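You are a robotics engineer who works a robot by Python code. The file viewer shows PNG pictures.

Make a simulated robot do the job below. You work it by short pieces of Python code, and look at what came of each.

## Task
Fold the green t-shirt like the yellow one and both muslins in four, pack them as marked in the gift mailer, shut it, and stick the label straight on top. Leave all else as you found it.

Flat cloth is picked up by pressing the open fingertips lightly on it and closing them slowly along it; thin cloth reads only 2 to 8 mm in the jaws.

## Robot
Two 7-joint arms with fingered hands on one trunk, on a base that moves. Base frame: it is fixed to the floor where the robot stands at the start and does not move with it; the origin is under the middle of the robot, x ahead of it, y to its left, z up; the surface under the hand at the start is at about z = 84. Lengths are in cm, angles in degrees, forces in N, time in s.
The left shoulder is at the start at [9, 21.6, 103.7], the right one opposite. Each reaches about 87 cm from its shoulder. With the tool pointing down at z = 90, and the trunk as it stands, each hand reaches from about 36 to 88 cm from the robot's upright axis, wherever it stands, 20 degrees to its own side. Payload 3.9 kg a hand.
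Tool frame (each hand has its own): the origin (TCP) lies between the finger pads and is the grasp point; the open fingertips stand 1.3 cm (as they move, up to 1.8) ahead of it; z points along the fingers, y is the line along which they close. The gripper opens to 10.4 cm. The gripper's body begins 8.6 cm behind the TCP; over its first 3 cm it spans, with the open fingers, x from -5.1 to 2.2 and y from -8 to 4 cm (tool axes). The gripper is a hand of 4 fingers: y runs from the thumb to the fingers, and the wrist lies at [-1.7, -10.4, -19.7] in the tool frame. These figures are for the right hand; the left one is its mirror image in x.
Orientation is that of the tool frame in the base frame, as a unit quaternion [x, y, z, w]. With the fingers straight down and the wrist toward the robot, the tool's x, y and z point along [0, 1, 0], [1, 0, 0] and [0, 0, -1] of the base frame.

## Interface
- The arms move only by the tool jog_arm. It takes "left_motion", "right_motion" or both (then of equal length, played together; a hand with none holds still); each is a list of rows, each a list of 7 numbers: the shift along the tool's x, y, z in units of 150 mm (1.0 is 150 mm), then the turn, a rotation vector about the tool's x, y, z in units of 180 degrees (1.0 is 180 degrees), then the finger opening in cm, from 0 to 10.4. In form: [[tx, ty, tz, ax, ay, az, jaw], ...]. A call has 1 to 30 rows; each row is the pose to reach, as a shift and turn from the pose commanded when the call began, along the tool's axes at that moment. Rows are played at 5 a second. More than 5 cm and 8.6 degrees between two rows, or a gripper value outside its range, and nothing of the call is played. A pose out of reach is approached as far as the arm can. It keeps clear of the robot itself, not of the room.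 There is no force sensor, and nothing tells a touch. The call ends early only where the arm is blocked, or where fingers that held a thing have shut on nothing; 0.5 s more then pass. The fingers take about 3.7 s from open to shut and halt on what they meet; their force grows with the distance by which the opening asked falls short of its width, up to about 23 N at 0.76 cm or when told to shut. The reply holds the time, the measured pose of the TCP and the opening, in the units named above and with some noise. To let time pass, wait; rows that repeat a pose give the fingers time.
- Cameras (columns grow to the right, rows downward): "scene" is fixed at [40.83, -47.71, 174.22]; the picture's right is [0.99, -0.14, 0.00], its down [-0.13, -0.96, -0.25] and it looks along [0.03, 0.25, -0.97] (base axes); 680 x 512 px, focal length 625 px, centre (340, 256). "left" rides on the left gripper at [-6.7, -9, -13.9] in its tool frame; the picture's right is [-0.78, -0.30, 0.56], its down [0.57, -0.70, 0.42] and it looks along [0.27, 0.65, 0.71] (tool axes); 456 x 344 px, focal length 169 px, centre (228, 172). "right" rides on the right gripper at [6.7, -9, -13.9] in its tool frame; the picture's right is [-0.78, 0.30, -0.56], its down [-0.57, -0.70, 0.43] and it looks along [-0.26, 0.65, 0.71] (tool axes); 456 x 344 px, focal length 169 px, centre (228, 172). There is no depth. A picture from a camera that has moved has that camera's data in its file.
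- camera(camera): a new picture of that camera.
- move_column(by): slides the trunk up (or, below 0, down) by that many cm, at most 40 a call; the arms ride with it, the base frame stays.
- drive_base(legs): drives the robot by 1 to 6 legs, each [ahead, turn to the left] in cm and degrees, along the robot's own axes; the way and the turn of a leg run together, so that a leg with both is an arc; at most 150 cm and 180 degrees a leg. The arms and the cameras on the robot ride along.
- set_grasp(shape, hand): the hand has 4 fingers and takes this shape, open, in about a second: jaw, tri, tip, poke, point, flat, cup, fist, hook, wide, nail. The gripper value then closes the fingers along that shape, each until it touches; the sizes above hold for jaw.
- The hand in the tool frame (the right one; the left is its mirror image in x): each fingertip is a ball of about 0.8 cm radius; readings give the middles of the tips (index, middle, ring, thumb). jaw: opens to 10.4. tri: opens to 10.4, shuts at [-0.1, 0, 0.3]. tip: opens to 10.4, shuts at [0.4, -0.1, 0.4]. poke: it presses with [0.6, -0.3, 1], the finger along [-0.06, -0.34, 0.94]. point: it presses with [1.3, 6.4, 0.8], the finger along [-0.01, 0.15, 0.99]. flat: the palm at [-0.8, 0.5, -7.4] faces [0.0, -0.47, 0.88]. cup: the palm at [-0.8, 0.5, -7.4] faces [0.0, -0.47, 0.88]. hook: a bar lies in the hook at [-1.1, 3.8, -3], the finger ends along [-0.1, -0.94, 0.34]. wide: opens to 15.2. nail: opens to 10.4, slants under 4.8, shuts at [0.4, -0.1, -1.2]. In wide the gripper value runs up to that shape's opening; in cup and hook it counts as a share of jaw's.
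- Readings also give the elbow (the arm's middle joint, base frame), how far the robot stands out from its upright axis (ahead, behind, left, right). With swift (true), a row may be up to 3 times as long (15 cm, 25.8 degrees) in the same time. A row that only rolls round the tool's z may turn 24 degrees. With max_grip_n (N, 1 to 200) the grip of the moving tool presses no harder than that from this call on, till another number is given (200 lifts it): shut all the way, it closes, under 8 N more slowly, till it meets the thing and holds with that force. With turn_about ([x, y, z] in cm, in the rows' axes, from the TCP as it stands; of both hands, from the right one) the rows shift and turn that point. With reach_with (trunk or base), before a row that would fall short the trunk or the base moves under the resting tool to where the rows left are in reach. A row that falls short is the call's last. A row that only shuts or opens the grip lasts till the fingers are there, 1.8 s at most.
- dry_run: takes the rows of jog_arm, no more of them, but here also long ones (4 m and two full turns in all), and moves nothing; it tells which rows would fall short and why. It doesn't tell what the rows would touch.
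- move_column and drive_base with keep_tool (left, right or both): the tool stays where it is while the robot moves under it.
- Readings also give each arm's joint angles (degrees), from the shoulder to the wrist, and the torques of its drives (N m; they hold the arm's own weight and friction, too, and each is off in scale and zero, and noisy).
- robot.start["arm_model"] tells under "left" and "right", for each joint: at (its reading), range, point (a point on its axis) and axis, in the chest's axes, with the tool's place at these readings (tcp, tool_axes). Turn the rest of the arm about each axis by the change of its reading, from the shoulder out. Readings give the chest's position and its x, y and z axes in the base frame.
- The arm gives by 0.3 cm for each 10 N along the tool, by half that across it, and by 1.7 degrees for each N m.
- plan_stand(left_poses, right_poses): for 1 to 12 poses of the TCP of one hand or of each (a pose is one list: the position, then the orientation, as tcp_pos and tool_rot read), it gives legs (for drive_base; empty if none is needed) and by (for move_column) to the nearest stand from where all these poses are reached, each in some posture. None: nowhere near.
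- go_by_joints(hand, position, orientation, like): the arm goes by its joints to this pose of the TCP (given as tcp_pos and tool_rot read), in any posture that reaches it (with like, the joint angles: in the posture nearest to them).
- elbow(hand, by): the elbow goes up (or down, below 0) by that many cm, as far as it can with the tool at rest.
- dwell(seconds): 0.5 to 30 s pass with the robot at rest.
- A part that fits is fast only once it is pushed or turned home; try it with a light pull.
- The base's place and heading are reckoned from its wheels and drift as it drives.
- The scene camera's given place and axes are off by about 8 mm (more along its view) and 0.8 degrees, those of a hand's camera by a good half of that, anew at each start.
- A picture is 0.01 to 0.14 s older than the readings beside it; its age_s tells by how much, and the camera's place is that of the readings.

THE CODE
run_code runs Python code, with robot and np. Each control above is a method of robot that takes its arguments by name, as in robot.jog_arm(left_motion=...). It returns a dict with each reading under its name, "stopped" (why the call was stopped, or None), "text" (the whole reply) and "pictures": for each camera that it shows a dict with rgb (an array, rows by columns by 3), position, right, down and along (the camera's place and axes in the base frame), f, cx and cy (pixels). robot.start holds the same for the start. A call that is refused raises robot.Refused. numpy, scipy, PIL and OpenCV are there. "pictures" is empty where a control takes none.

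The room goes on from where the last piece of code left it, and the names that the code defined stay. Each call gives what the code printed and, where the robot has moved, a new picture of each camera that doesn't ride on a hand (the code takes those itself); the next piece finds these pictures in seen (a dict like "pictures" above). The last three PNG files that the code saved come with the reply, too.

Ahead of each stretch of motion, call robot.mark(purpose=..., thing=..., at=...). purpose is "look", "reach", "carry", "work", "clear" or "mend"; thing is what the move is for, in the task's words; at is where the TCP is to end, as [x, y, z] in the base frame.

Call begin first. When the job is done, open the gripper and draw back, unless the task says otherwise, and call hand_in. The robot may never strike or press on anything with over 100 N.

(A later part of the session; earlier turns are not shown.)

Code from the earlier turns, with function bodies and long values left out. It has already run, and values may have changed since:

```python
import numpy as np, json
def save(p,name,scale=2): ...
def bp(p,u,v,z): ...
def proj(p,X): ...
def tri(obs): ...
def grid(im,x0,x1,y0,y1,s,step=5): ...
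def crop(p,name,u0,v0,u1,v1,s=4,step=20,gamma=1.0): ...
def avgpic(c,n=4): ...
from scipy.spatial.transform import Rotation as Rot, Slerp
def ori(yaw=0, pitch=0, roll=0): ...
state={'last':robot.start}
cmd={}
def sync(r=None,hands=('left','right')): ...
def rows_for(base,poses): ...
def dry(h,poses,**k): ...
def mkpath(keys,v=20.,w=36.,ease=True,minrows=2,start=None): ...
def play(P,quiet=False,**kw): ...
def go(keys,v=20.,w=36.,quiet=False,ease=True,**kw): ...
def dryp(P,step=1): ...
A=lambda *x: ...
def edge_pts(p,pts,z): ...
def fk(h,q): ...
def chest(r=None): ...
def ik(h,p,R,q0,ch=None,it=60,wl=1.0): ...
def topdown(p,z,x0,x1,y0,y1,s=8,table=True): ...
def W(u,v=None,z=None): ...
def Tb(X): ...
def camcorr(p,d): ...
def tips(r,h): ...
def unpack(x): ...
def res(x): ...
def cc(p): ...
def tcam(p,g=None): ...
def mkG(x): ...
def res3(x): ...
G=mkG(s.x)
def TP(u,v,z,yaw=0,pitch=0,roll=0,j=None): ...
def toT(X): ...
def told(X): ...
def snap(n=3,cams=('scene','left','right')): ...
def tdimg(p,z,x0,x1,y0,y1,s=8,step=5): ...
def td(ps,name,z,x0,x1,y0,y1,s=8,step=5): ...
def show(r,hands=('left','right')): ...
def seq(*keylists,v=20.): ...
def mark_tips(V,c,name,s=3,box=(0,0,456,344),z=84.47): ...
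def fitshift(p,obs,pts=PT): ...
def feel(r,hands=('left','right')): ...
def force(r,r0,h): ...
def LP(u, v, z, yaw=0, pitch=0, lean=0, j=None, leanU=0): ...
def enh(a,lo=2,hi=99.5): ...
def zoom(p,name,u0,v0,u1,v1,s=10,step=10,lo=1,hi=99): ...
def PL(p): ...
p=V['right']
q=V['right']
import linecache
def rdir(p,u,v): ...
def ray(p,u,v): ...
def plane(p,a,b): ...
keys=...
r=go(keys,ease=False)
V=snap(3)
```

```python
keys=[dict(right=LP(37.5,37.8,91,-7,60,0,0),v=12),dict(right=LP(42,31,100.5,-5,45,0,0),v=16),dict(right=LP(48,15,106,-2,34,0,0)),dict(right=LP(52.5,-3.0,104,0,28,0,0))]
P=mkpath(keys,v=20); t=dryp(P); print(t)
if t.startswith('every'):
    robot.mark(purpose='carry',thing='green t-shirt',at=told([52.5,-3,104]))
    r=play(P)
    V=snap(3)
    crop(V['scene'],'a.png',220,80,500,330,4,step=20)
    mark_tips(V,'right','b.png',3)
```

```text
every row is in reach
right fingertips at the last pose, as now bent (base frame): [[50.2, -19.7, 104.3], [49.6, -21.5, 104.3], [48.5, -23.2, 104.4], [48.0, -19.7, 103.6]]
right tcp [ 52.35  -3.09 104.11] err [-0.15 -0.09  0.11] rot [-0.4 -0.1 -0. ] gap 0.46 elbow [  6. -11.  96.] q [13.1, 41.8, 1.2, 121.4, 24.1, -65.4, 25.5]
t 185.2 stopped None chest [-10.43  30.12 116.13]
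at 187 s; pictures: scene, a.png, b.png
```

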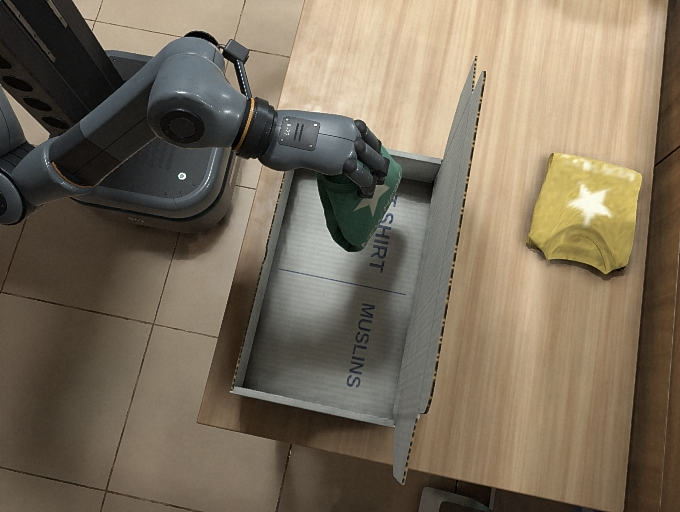

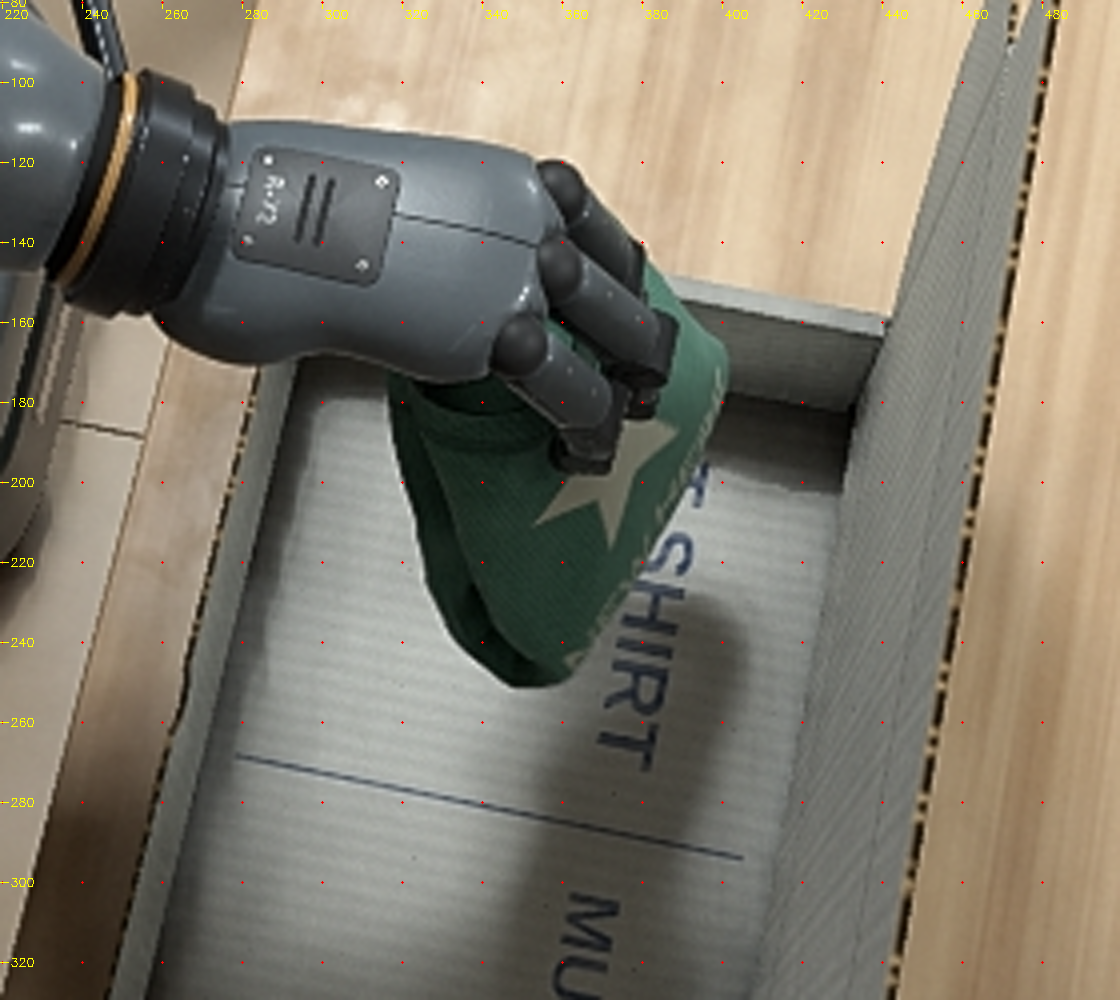

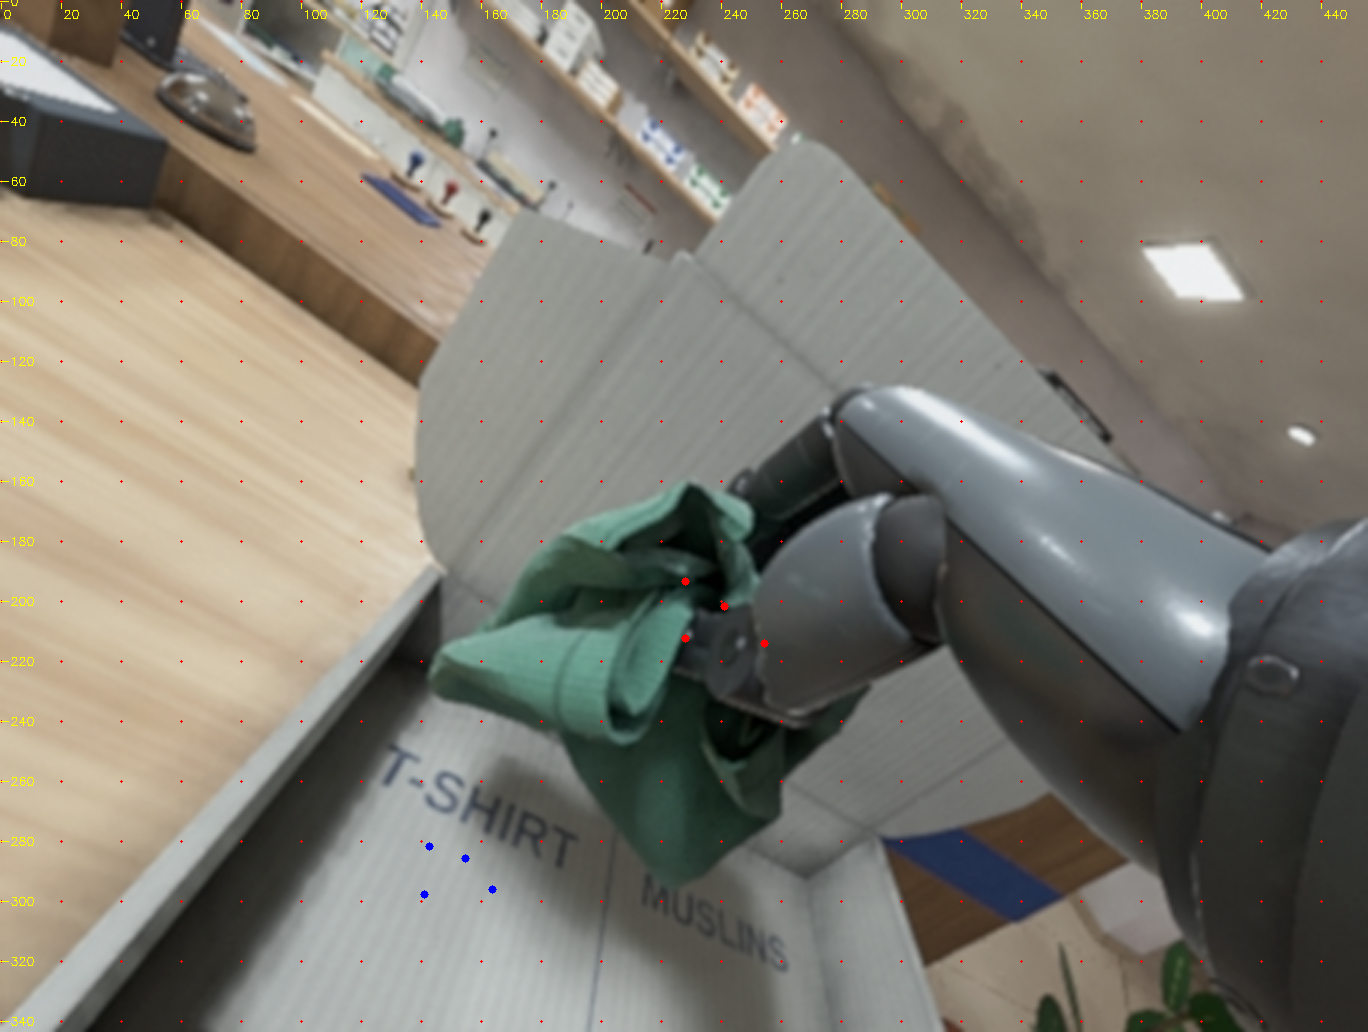

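```python
S=V['scene'];q=V['right']
print(tri([(S,399,167),(q,144,226)]))
print(tri([(S,354,250),(q,225,294)]))
print(tri([(S,350,250),(q,225,294)]))
print('line far',tri([(S,405,294),(q,205.5,267)]))
print('hingeL',tri([(S,441,160),(q,146,189)]))
print('floor L far',tri([(S,432.5,182),(q,146,222)]))
for n,(u,v) in dict(a=(299,159),b=(432.5,182),c=(279,269),d=(405,294),e=(245,385)).items(): print(n,bp(S,u,v,84.3))
print(state['last']['right_fingertips'])
```

```text
(array([56.41,  2.9 , 91.37]), [array([-2.5,  3.2]), array([-1.4, -3.8])])
(array([ 52.01, -10.78,  92.78]), [array([-5.6,  2.6]), array([-2.1, -7. ])])
(array([ 51.69, -10.77,  92.91]), [array([-4. ,  1.8]), array([-1.5, -5. ])])
line far (array([ 61.11, -13.04,  83.82]), [array([-0.4,  0.3]), array([-0.1, -0.4])])
hingeL (array([62.38,  5.48, 91.8 ]), [array([-0.1,  0.1]), array([-0. , -0.1])])
floor L far (array([61.63,  2.96, 87.04]), [array([-4.4,  5.4]), array([-1.9, -5.4])])
a [41.39  4.8  84.3 ]
b [62.38  5.08 84.3 ]
c [ 42.14 -12.99  84.3 ]
d [ 61.13 -13.09  84.3 ]
e [ 41.07 -30.4   84.3 ]
[[0.78, 0.96, 0.35], [-1.12, 1.11, 0.44], [-3.01, 0.45, 0.01], [0.11, -1.11, 0.21]]
at 187 s; pictures: none, as the robot has not moved
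```

```python
keys=[dict(right=LP(57.3,-3.5,99,12,28,0,0),v=12),dict(right=LP(57.6,-3.6,95.8,14,28,0,0),v=9),dict(right=LP(54.3,-3.6,91.8,13,22,0,0),v=8),dict(right=LP(49.3,-3.6,87.8,11,10,0,0),v=8)]
P=mkpath(keys,v=12); t=dryp(P); print(t)
if t.startswith('every'):
    robot.mark(purpose='carry',thing='green t-shirt',at=told([49.3,-3.6,87.8]))
    r=play(P)
    V=snap(3)
    crop(V['scene'],'a.png',220,80,500,330,4,step=20)
    mark_tips(V,'right','b.png',3)
```

```text
every row is in reach
right fingertips at the last pose, as now bent (base frame): [[46.7, -18.9, 87.6], [46.5, -20.8, 87.7], [45.6, -22.6, 87.9], [44.5, -19.3, 87.5]]
right tcp [49.16 -3.62 87.88] err [-0.14 -0.02  0.08] rot [-0.1 -0.2  0. ] gap 0.44 elbow [  2. -12.  96.] q [5.6, 45.0, -4.4, 112.6, 39.1, -61.6, 11.6]
t 189.8 stopped None chest [-10.42  30.12 116.13]
at 191 s; pictures: scene, a.png, b.png
```

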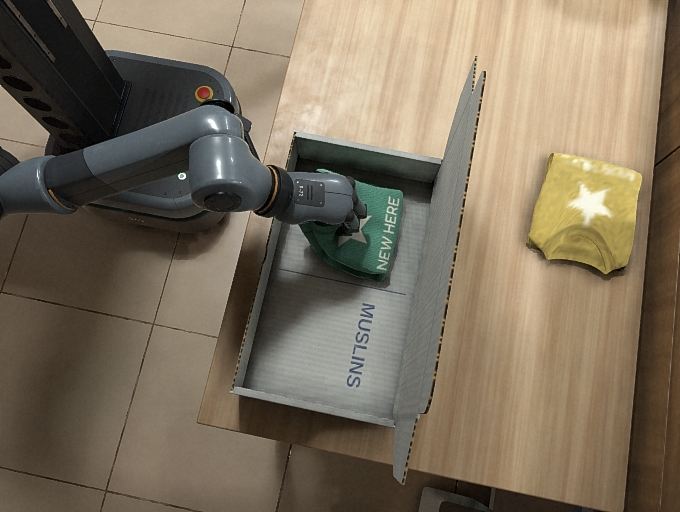

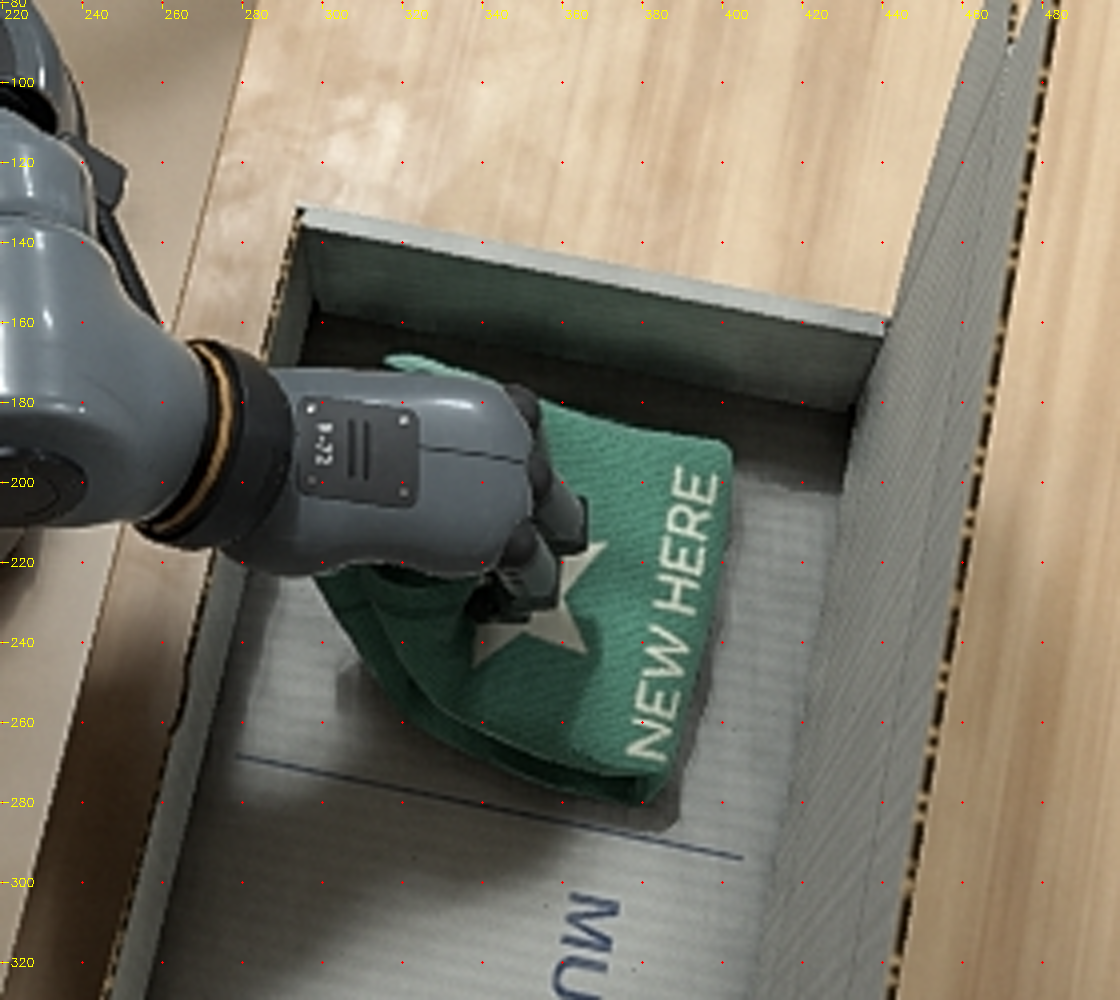

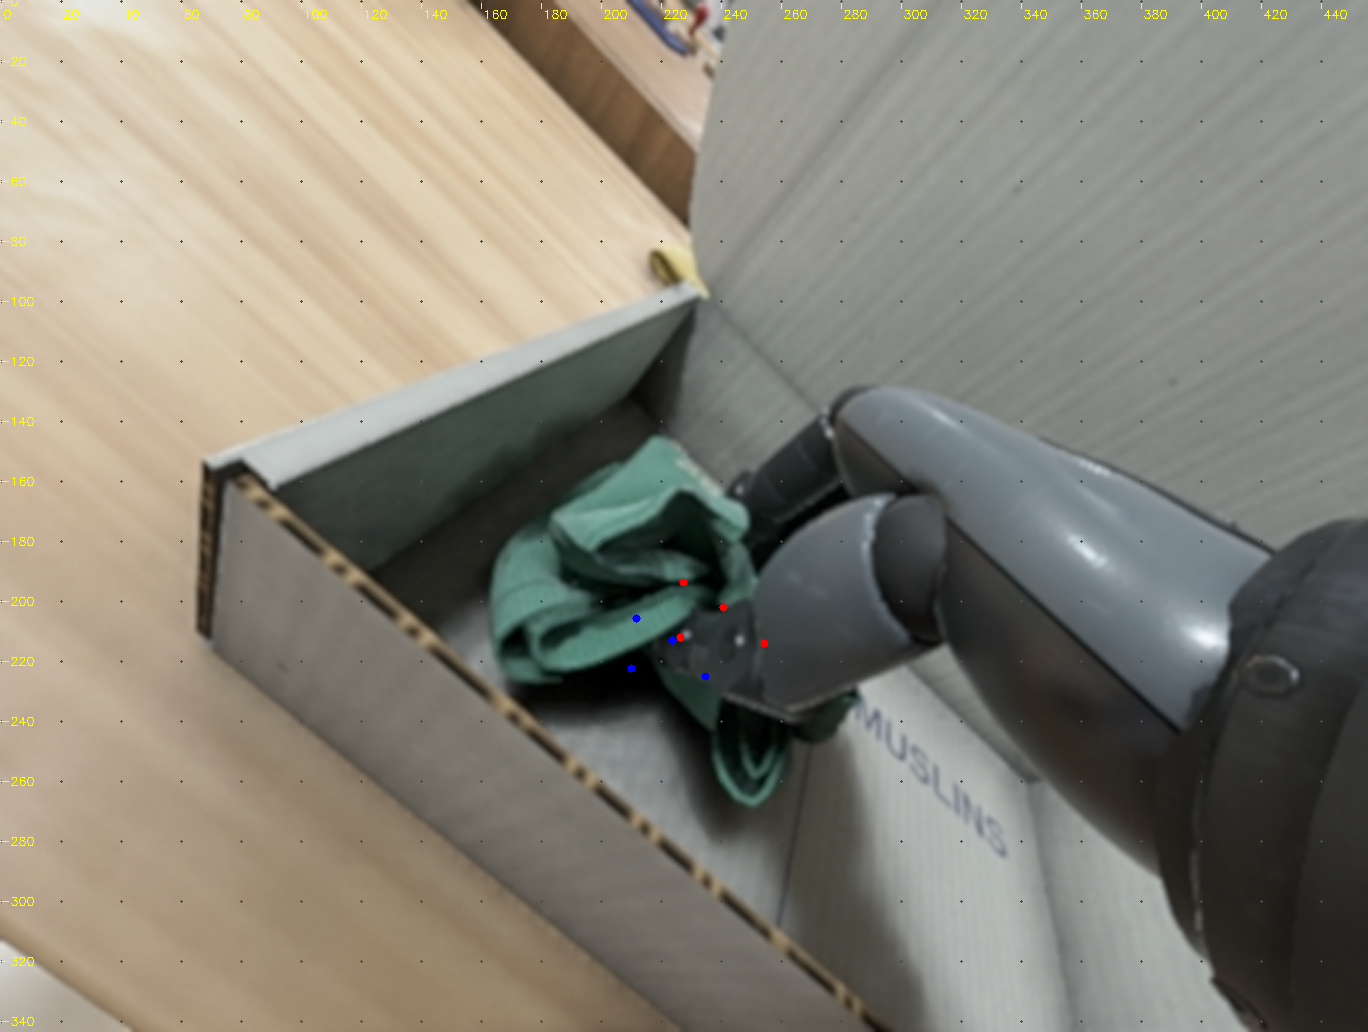

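```python
S=V['scene']
for n,(u,v) in dict(L=(402,190),R=(384,274),Rlow=(381,280)).items(): print(n,bp(S,u,v,86))
k1=[dict(right=LP(51.0,-3.0,87.2,10,10,0,0),v=5)]
k2=[dict(right=LP(50.2,-3.0,87.2,10,7,0,4),t=1.3),dict(right=LP(48.9,-3.0,87.6,10,3,0,8.5),t=1.5),dict(right=LP(48.6,-3.0,93,10,3,0,9),v=10),dict(right=LP(46,6,101,5,3,0,9),v=16)]
P1=mkpath(k1); P=seq(k1,k2); P={'right':P['right']}; t=dryp(P); print(t)
if t.startswith('every'):
    robot.mark(purpose='carry',thing='green t-shirt',at=told([51,-3,87.2]))
    go(k1,quiet=True)
    robot.mark(purpose='clear',thing='green t-shirt',at=told([46,6,101]))
    r=go(k2)
    V=snap(3)
    crop(V['scene'],'a.png',220,80,500,330,4,step=20)
    mark_tips(V,'right','b.png',3)
```

```text
L [57.91  2.2  86.  ]
R [ 57.51 -11.13  86.  ]
Rlow [ 57.24 -12.1   86.  ]
every row is in reach
right fingertips at the last pose, as now bent (base frame): [[46.7, -8.9, 100.7], [46.3, -10.7, 100.7], [45.2, -12.4, 101.0], [44.6, -9.0, 100.7]]
right tcp [ 45.9    6.   101.02] err [-0.1  -0.    0.02] rot [-0.1 -0.3 -0. ] gap 9.1 elbow [ 11. -12. 100.] q [24.0, 47.9, -10.7, 126.7, 39.5, -92.8, 35.4]
t 196.9 stopped None chest [-10.42  30.1  116.13]
at 197 s; pictures: scene, a.png, b.png
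```

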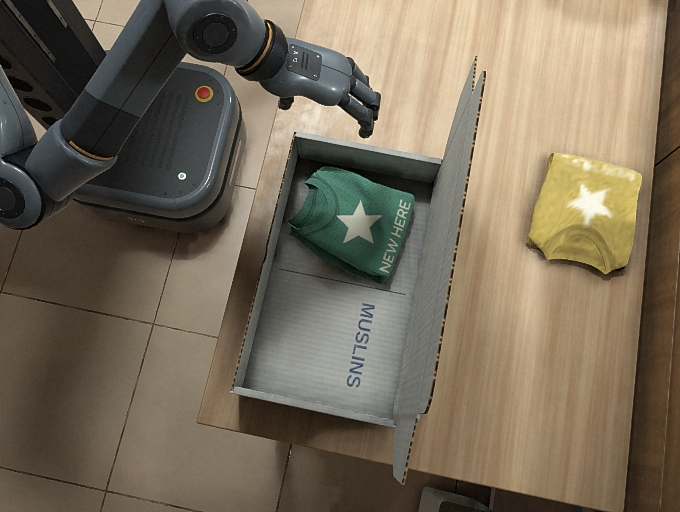

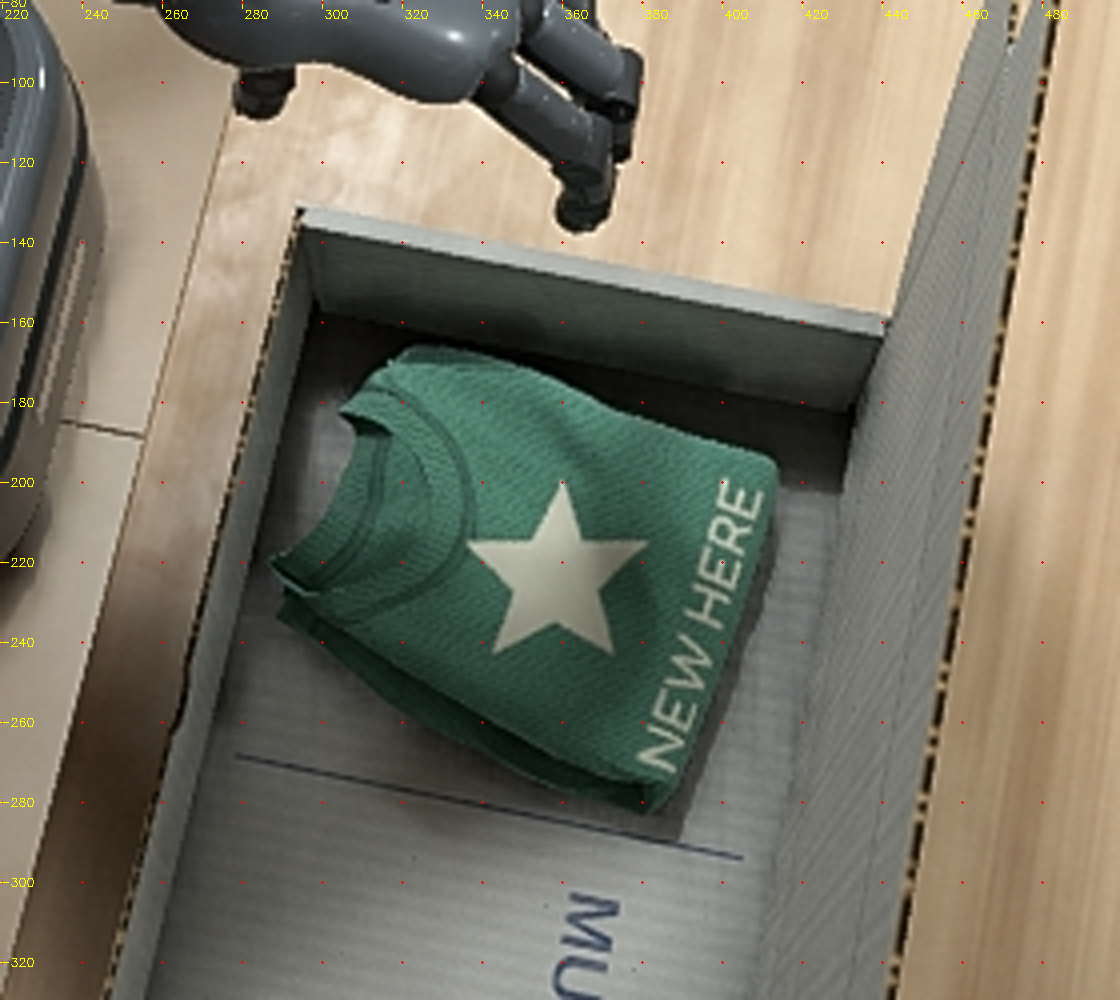

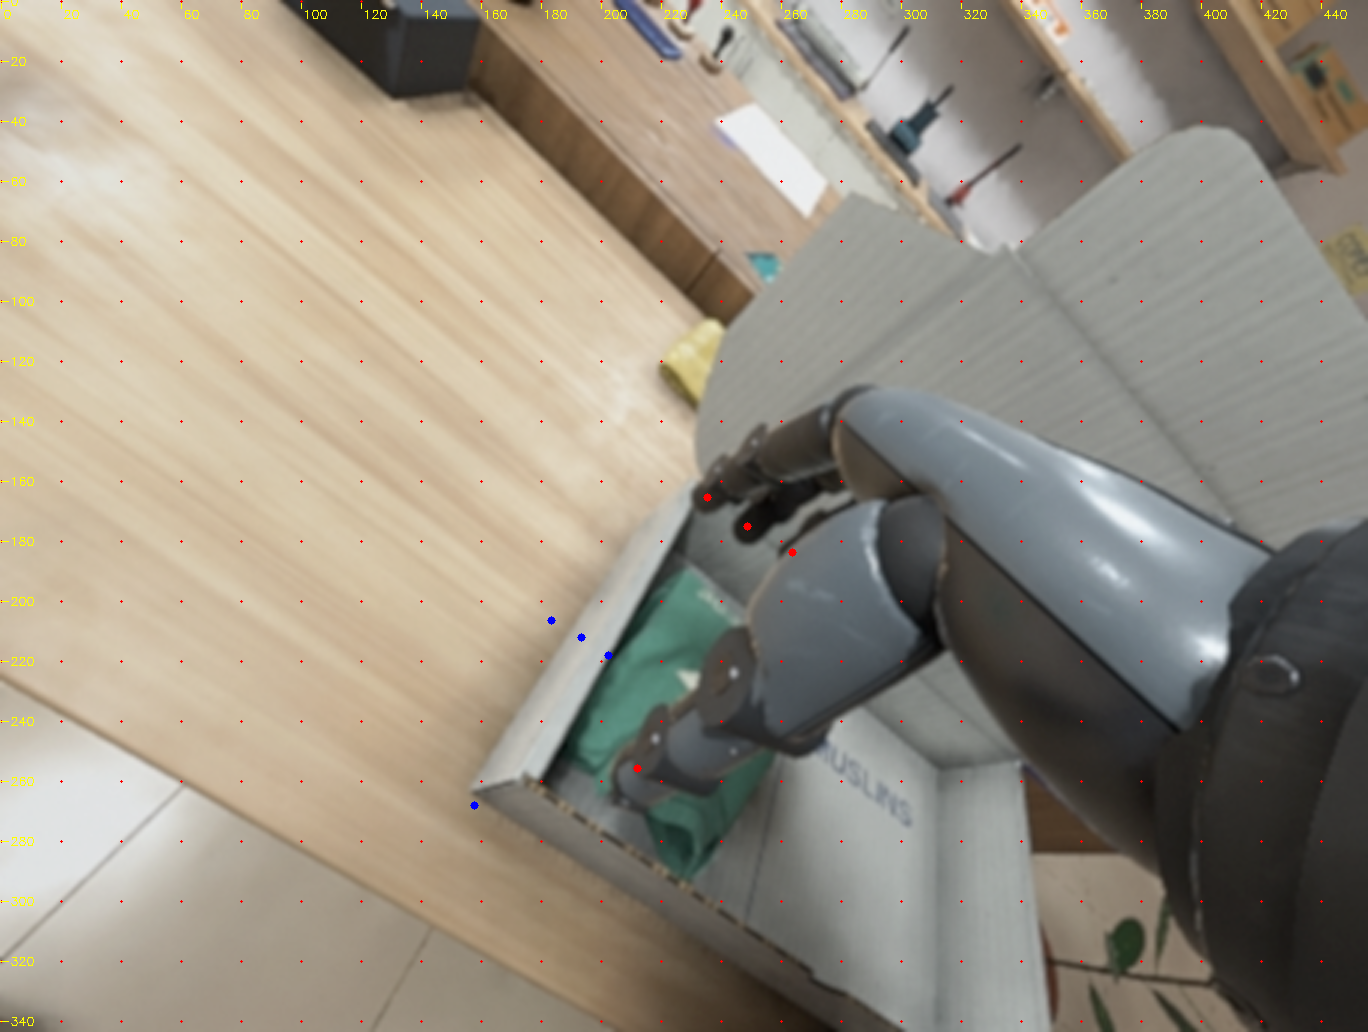

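```python
td(V['scene'],'a.png',86,38,66,-16,9,30,5)
crop(V['left'],'b.png',130,225,240,344,8,step=10)
```

```text
at 197 s; pictures: a.png, b.png
```

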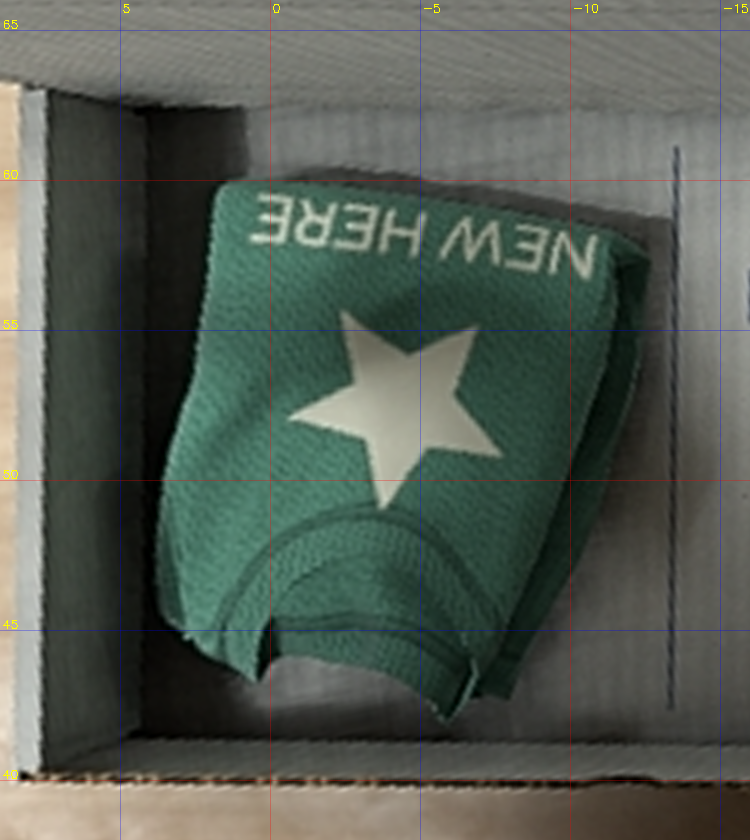

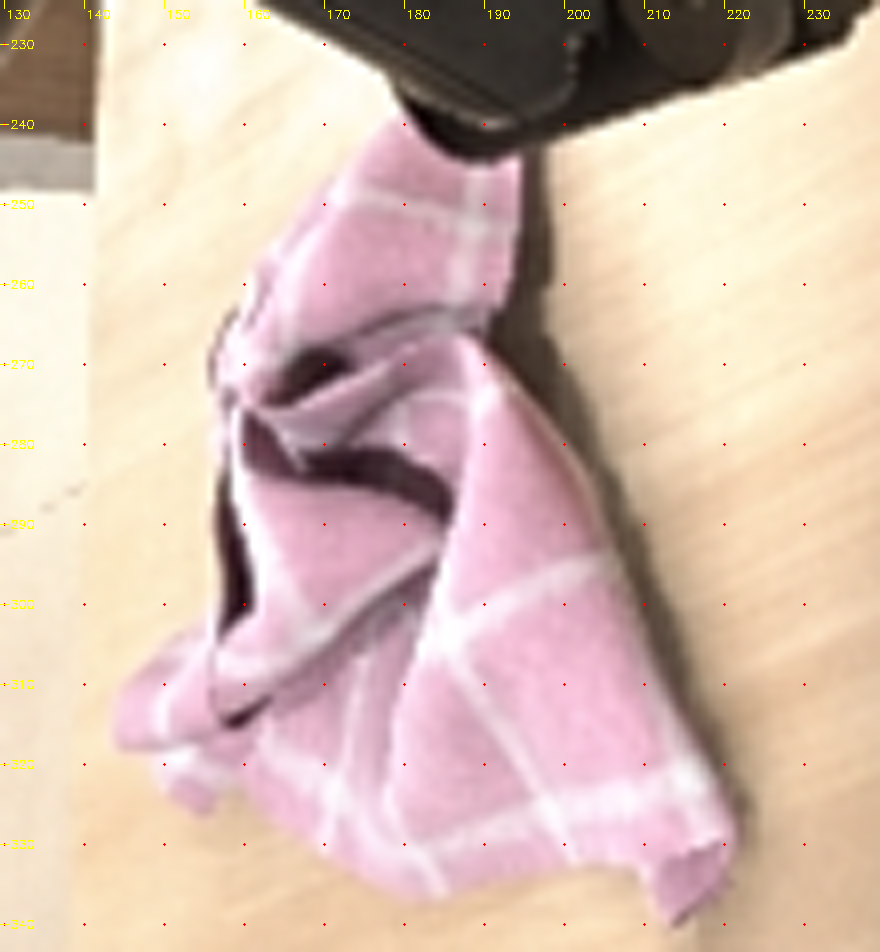

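```python
r=state['last']
qL=np.array(r['left_joint angles']); qR=np.array(r['right_joint angles'])
def chk(h,poses,q0,ch=None,verbose=True):
    q=np.array(q0,float); out=[]
    for P_ in poses:
        q,e,pts=ik(h,P_[0],P_[1],q,ch,it=150); out.append((q,e))
        if verbose: print(h,toT(P_[0]).round(0),'e %.2f'%e,q.round(0),'elbow',toT(pts[3]).round(0))
    return q
Ls=[LP(41,79,109,10),LP(41,74,85.3,45),LP(45,55,125,10),LP(44,50,115,-30),LP(58,50,100,-30),LP(44,50,87,-30),LP(45,36,87,20),LP(45,36,85.3,65)]
chk('left',Ls,qL); print()
chk('left',Ls,qR); print()
Rs=[LP(46,30,104,30),LP(44,22,115,30),LP(58,22,100,30),LP(44,22,87,30),LP(54,36,87,70),LP(54,36,85,100),LP(54,36,85,115)]
chk('right',Rs,qR)
def vcam(h,pose):
    s=1 if h=='right' else -1
    p,R=pose[0],pose[1]
    pos=toT(p+R.apply([6.7*s,-9,-13.9])); f=lambda v:G['R'].apply(R.apply(v))
    if h=='right': rt,dn,al=[-0.78,0.30,-0.56],[-0.57,-0.70,0.43],[-0.26,0.65,0.71]
    else: rt,dn,al=[-0.78,-0.30,0.56],[0.57,-0.70,0.42],[0.27,0.65,0.71]
    return dict(position=pos,right=f(rt),down=f(dn),along=f(al),f=169,cx=228,cy=172)
pts=[(38.8,72.5,85),(57,74,85),(46,91,85),(41,88,85),(57,85,85)]
for pose in [LP(41,79,109,0),LP(41,79,106,25),LP(40,77,104,40),LP(42,80,104,45)]:
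    c=vcam('left',pose); print([proj(c,x).round(0).tolist() for x in pts])
```

```text
left [ 41.  79. 109.] e 0.54 [ 121.  118. -116.   95.  -82.   59. -171.] elbow [ -4.  80. 125.]
left [41. 74. 85.] e 0.00 [  96.   94. -121.  105. -122.   51.  -88.] elbow [  7.  78. 126.]
left [ 45.  55. 125.] e 0.00 [ 138.   86. -111.   92.  -78.   77. -142.] elbow [  7.  74. 136.]
left [ 44.  50. 115.] e 1.26 [  59.   75.  -26.   99.  -90.   82. -171.] elbow [ 14.  77. 118.]
left [ 58.  50. 100.] e 6.45 [  68.   62.  -56.   72.  -90.   58. -171.] elbow [ 19.  72. 116.]
left [44. 50. 87.] e 0.02 [  55.   81.  -68.  104.  -98.   37. -171.] elbow [ 11.  78. 117.]
left [45. 36. 87.] e 0.00 [  52.   40.  -50.  103. -151.   95. -103.] elbow [ 21.  66. 105.]
left [45. 36. 85.] e 0.02 [  64.   28.  -60.   83. -144.  114.  -62.] elbow [ 25.  59. 107.]

left [ 41.  79. 109.] e 0.00 [ 13.  64.  22. 113.  59. -97.  22.] elbow [  4.  79. 106.]
left [41. 74. 85.] e 0.00 [  0.  40.  -3. 114.  10. -89.  58.] elbow [-0. 71. 94.]
left [ 45.  55. 125.] e 0.02 [  70.   65.  -21.  111.   68. -114.   55.] elbow [ 18.  73. 119.]
left [ 44.  50. 115.] e 0.01 [  48.   44.   -3.  119.   65. -110.   19.] elbow [ 19.  69. 106.]
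left [ 58.  50. 100.] e 0.00 [ 47.  15.   2.  87.  29. -96. -12.] elbow [ 21.  56. 100.]
left [44. 50. 87.] e 0.00 [ 12.   7.  -2. 117.  21. -93. -15.] elbow [ 6. 55. 89.]
left [45. 36. 87.] e 0.00 [ 17.  -8. -28. 102. -28. -95.  45.] elbow [ 7. 46. 90.]
left [45. 36. 85.] e 0.00 [  27.  -19.  -22.   80.  -44. -111.   85.] elbow [10. 41. 93.]

right [ 46.  30. 104.] e 0.02 [ 53.  32. -36. 115.  45. -94.  37.] elbow [ 23.  -2. 104.]
right [ 44.  22. 115.] e 0.01 [  60.   46.  -24.  120.   66. -101.   36.] elbow [ 22.  -7. 111.]
right [ 58.  22. 100.] e 0.01 [ 51.  24. -23.  89.  40. -86.  11.] elbow [ 23.   1. 102.]
right [44. 22. 87.] e 0.01 [ 20.  26. -29. 118.  26. -82.  17.] elbow [10. -3. 92.]
right [54. 36. 87.] e 0.00 [ 52.  13. -35.  73.  57. -72. -25.] elbow [ 23.   7. 101.]
right [54. 36. 85.] e 0.00 [ 66.   8. -36.  46.  78. -80. -65.] elbow [ 25.  12. 106.]
right [54. 36. 85.] e 0.85 [ 78.   3. -43.  24.  91. -84. -87.] elbow [ 26.  19. 113.]
[[330.0, 233.0], [276.0, 170.0], [238.0, 241.0], [257.0, 257.0], [242.0, 193.0]]
[[330.0, 248.0], [303.0, 159.0], [236.0, 215.0], [247.0, 236.0], [258.0, 170.0]]
[[311.0, 248.0], [313.0, 153.0], [232.0, 195.0], [237.0, 217.0], [264.0, 155.0]]
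[[329.0, 272.0], [337.0, 163.0], [243.0, 201.0], [247.0, 226.0], [280.0, 161.0]]
at 197 s; pictures: none, as the robot has not moved
```

```python
pose=LP(42,79,104,35,0,0,2)
qq,e,_=ik('left',pose[0],pose[1],[13,64,22,113,59,-97,22],it=200); print(qq.round(0),e)
robot.mark(purpose='reach',thing='pink muslin',at=told([42,79,104]))
try:
    r=robot.go_by_joints(hand='left',position=PL(pose)[:3],orientation=PL(pose)[3:],like=[float(x) for x in qq])
    state['last']=r; cmd['left']=pose; show(r); print(r['text'][:300])
    V=snap(5,('left','right'))
    mark_tips(V,'left','a.png',3)
    crop(V['left'],'b.png',215,135,355,285,7,step=10)
except robot.Refused as ex: print('refused',ex)
```

```text
[ 11.  63.  11. 115.  42. -98.  48.] 0.000130469880875294
left tcp [ 42.03  78.99 103.98] err [ 0.03 -0.01 -0.02] rot [ 0.   0.  -0.2] gap 2.14 elbow [  1.  80. 108.] q [7.1, 71.9, 9.7, 116.0, 48.7, -91.8, 53.6]
right tcp [ 45.91   5.99 101.03] err [-0.09 -0.01  0.03] rot [-0.1 -0.1 -0.1] gap 9.1 elbow [ 11. -12. 100.] q [24.0, 47.8, -10.7, 126.6, 39.5, -92.7, 35.3]
t 201.0 stopped None chest [-10.41  30.12 116.13]
time_s: 201.0
left_tcp_pos: [66.1, 60.75, 103.98]
left_tool_rot: [0.603, 0.798, 0.0, 0.0]
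left_finger_gap: 2.14
left_shape: jaw
left_fingertips: [[-0.83, 1.76, 0.45], [1.14, 1.81, 0.46], [3.03, 1.83, 0.07], [-0.02, -1.89, 0.17]]
left_joint angles: [7.1, 71.9, 9.7, 116.0, 48.7, -91.8, 53.6]
left_join
at 201 s; pictures: scene, a.png, b.png
```

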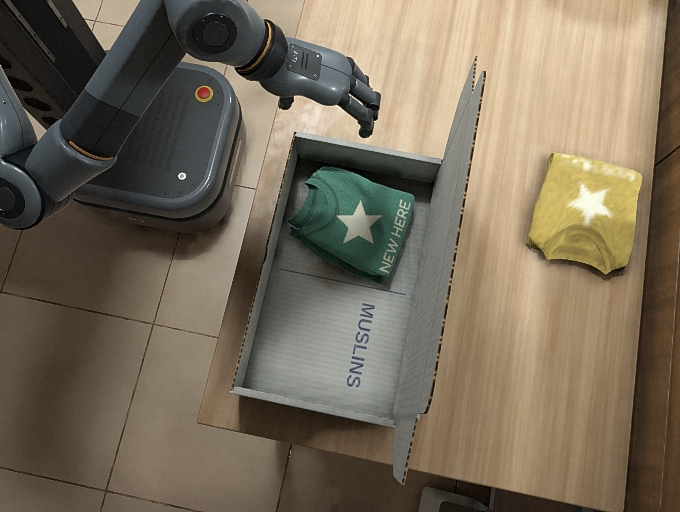

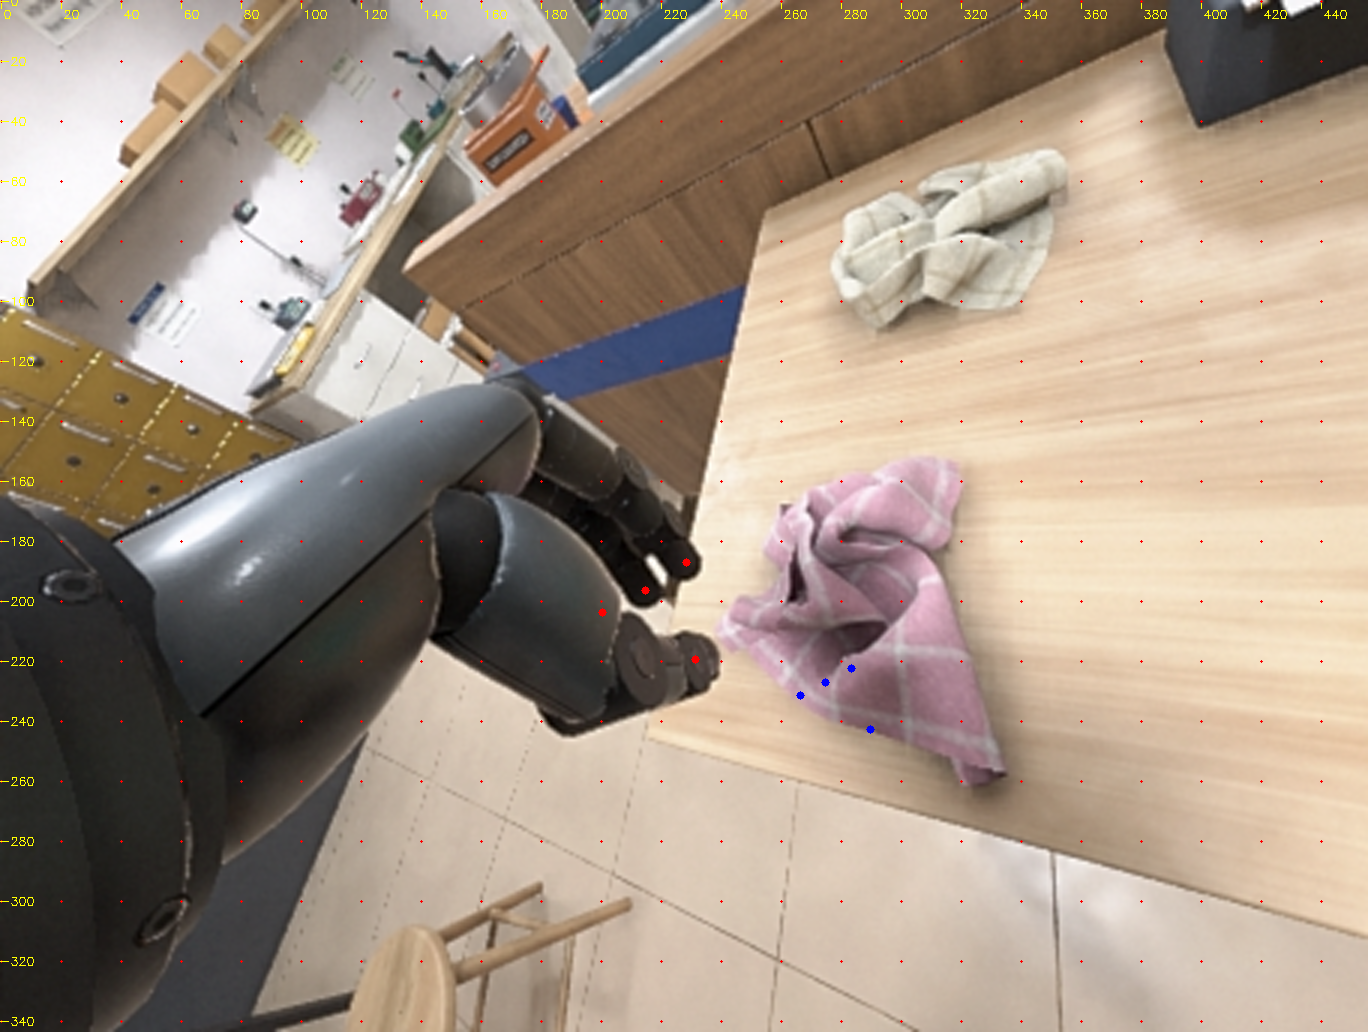

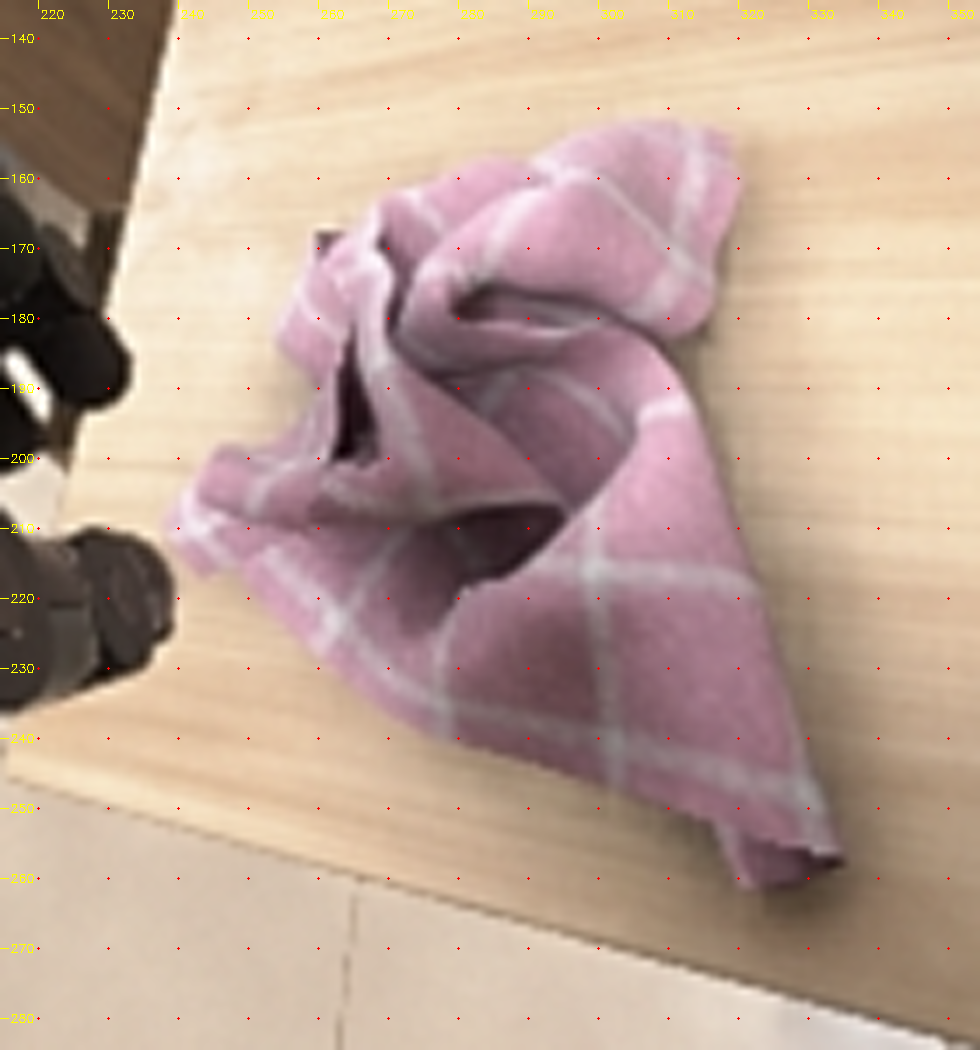

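```python
HIST=[]
def keep(V): HIST.append(V); return V
keep(V)
def relcam(V,h):
    p=V[h]; r=p['state']; R=G['R']*Rot.from_quat(r[h+'_tool_rot']); t=toT(r[h+'_tcp_pos'])
    return dict(position=R.inv().apply(p['position']-t),**{k:R.inv().apply(p[k]) for k in('right','down','along')},f=p['f'],cx=p['cx'],cy=p['cy'])
REL={h:relcam(V,h) for h in('left','right')}; print(REL)
def vcam(h,pose):
    R=G['R']*pose[1]; c=REL[h]
    return dict(position=toT(pose[0])+R.apply(c['position']),**{k:R.apply(c[k]) for k in('right','down','along')},f=c['f'],cx=c['cx'],cy=c['cy'])
old=vcam('left',LP(49.03,53.95,101.97,0)); q=V['left']
for nm,a,b in [('C1',(213.7,339.7),(321.5,261)),('foldtip',(221,330),(334.5,257.5)),('x5',(215,322.5),(329,247)),('x4',(197.5,325.5),(301.5,241)),('x3',(180.5,331),(278,235)),('x2',(172,324),(262.5,224)),('y4',(186,304),(299.5,216)),('far',(188,252.5),(311,173.5)),('leftcorner',(155,326),(243.5,216.5)),('peak',(159,275),(267,172))]:
    print(nm,tri([(old,*a),(q,*b)]))
td(q,'a.png',85.5,34,62,66,96,30,5)
td(q,'b.png',85.5,66,96,60,94,30,5)
```

```text
{'left': {'position': array([ -6.88,  -9.08, -13.78]), 'right': array([-0.78, -0.29,  0.56]), 'down': array([ 0.57, -0.71,  0.42]), 'along': array([0.27, 0.64, 0.72]), 'f': 168.9, 'cx': 228.0, 'cy': 172.0}, 'right': {'position': array([  7.18,  -9.38, -13.91]), 'right': array([-0.77,  0.3 , -0.56]), 'down': array([-0.58, -0.7 ,  0.42]), 'along': array([-0.27,  0.65,  0.71]), 'f': 168.9, 'cx': 228.0, 'cy': 172.0}}
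C1 (array([38.86, 72.9 , 84.74]), [array([0.2, 1. ]), array([-0. , -0.9])])
foldtip (array([39.71, 71.17, 84.53]), [array([0.2, 0.5]), array([-0. , -0.6])])
x5 (array([41.  , 71.84, 84.89]), [array([0.1, 0.1]), array([ 0. , -0.1])])
x4 (array([41.4 , 75.96, 84.8 ]), [array([0.3, 1.5]), array([-0. , -1.4])])
x3 (array([41.69, 80.02, 85.14]), [array([0.2, 1.3]), array([ 0. , -1.2])])
x2 (array([43.5 , 84.18, 83.41]), [array([0.2, 1. ]), array([ 0. , -0.9])])
y4 (array([45.05, 75.91, 87.09]), [array([0.2, 0.6]), array([-0. , -0.6])])
far (array([53.78, 74.52, 86.05]), [array([0.8, 1.7]), array([-0.1, -2.1])])
leftcorner (array([44.45, 88.68, 84.11]), [array([0.1, 0.8]), array([ 0. , -0.7])])
peak (array([52.85, 82.44, 87.91]), [array([-0.8, -1.8]), array([0.3, 1.9])])
at 201 s; pictures: a.png, b.png
```

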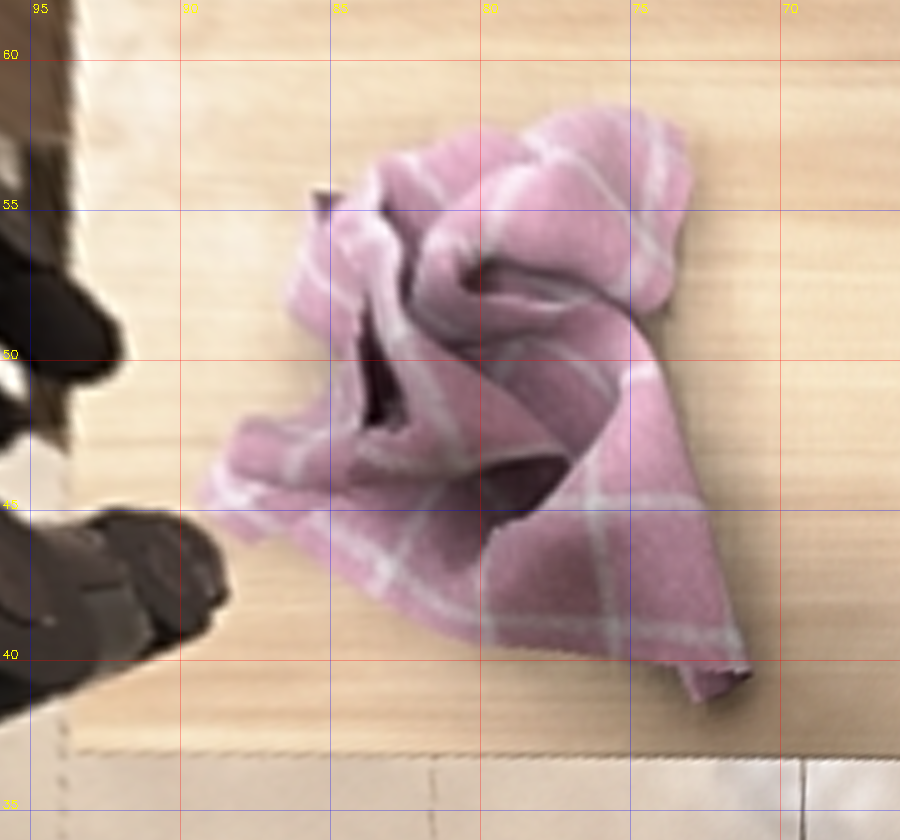

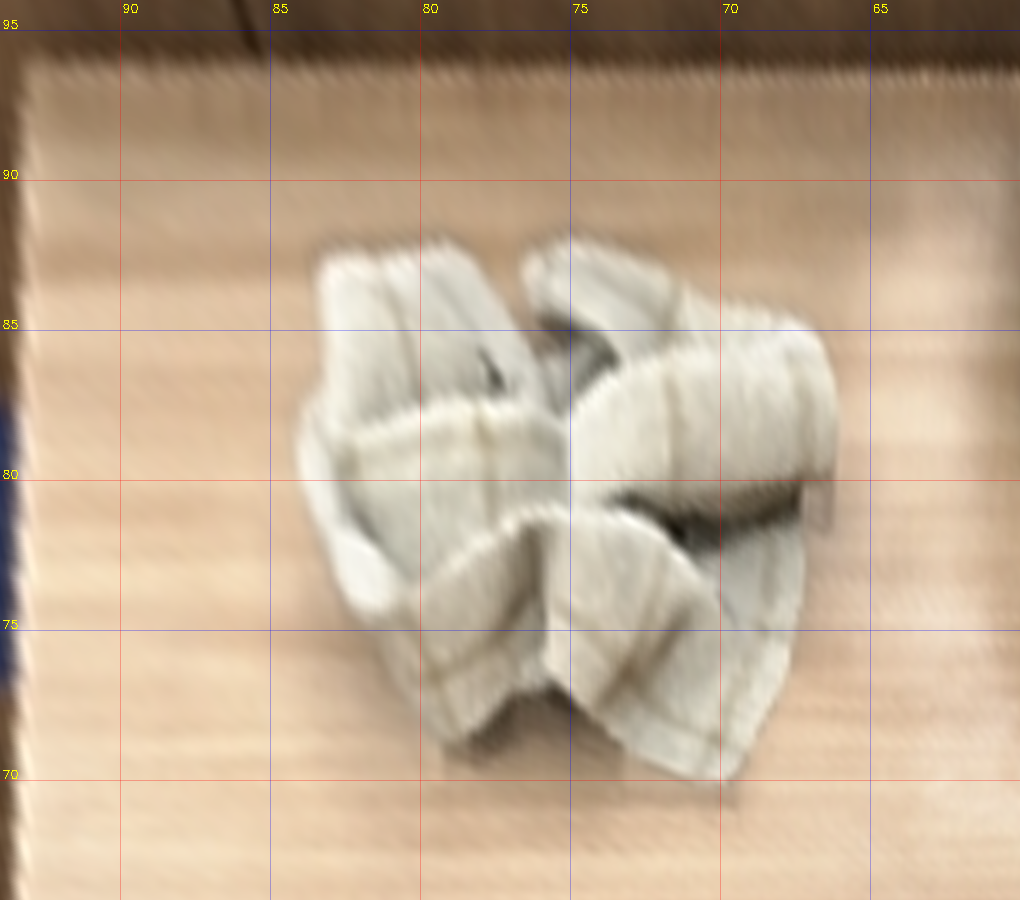

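```python
keys=[dict(left=LP(43.5,86.3,93,55,0,0,4.4),right=LP(47,24,103,20,0,0,6))]
P=mkpath(keys,v=16); t=dryp(P); print(t)
if t.startswith('every'):
    robot.mark(purpose='reach',thing='pink muslin',at=told([43.5,86.3,93]))
    r=play(P)
    V=keep(snap(5,('left','right')))
    mark_tips(V,'left','a.png',3)
    crop(V['left'],'b.png',215,150,355,290,7,step=10)
    td(V['left'],'c.png',84.6,38,54,78,94,55,1)
```

```text
every row is in reach
left fingertips at the last pose, as now bent (base frame): [[71.8, 67.5, 92.6], [70.7, 69.1, 92.6], [69.6, 70.7, 93.0], [68.4, 66.1, 92.8]]
right fingertips at the last pose, as now bent (base frame): [[57.8, 8.5, 102.7], [57.8, 6.2, 102.7], [57.8, 3.9, 103.1], [47.1, 7.2, 102.7]]
left tcp [43.57 86.28 92.96] err [ 0.07 -0.02 -0.04] rot [ 0.1 -0.1  0.2] gap 4.22 elbow [  2.  79. 105.] q [7.5, 65.8, -2.2, 101.2, 33.5, -84.8, 66.7]
right tcp [ 46.92  24.   103.11] err [-0.08  0.    0.11] rot [0. 0. 0.] gap 5.8 elbow [ 20.  -4. 102.] q [46.4, 34.2, -30.7, 117.8, 40.1, -97.3, 39.1]
t 203.1 stopped None chest [-10.42  30.12 116.13]
at 203 s; pictures: scene, a.png, b.png, c.png
```

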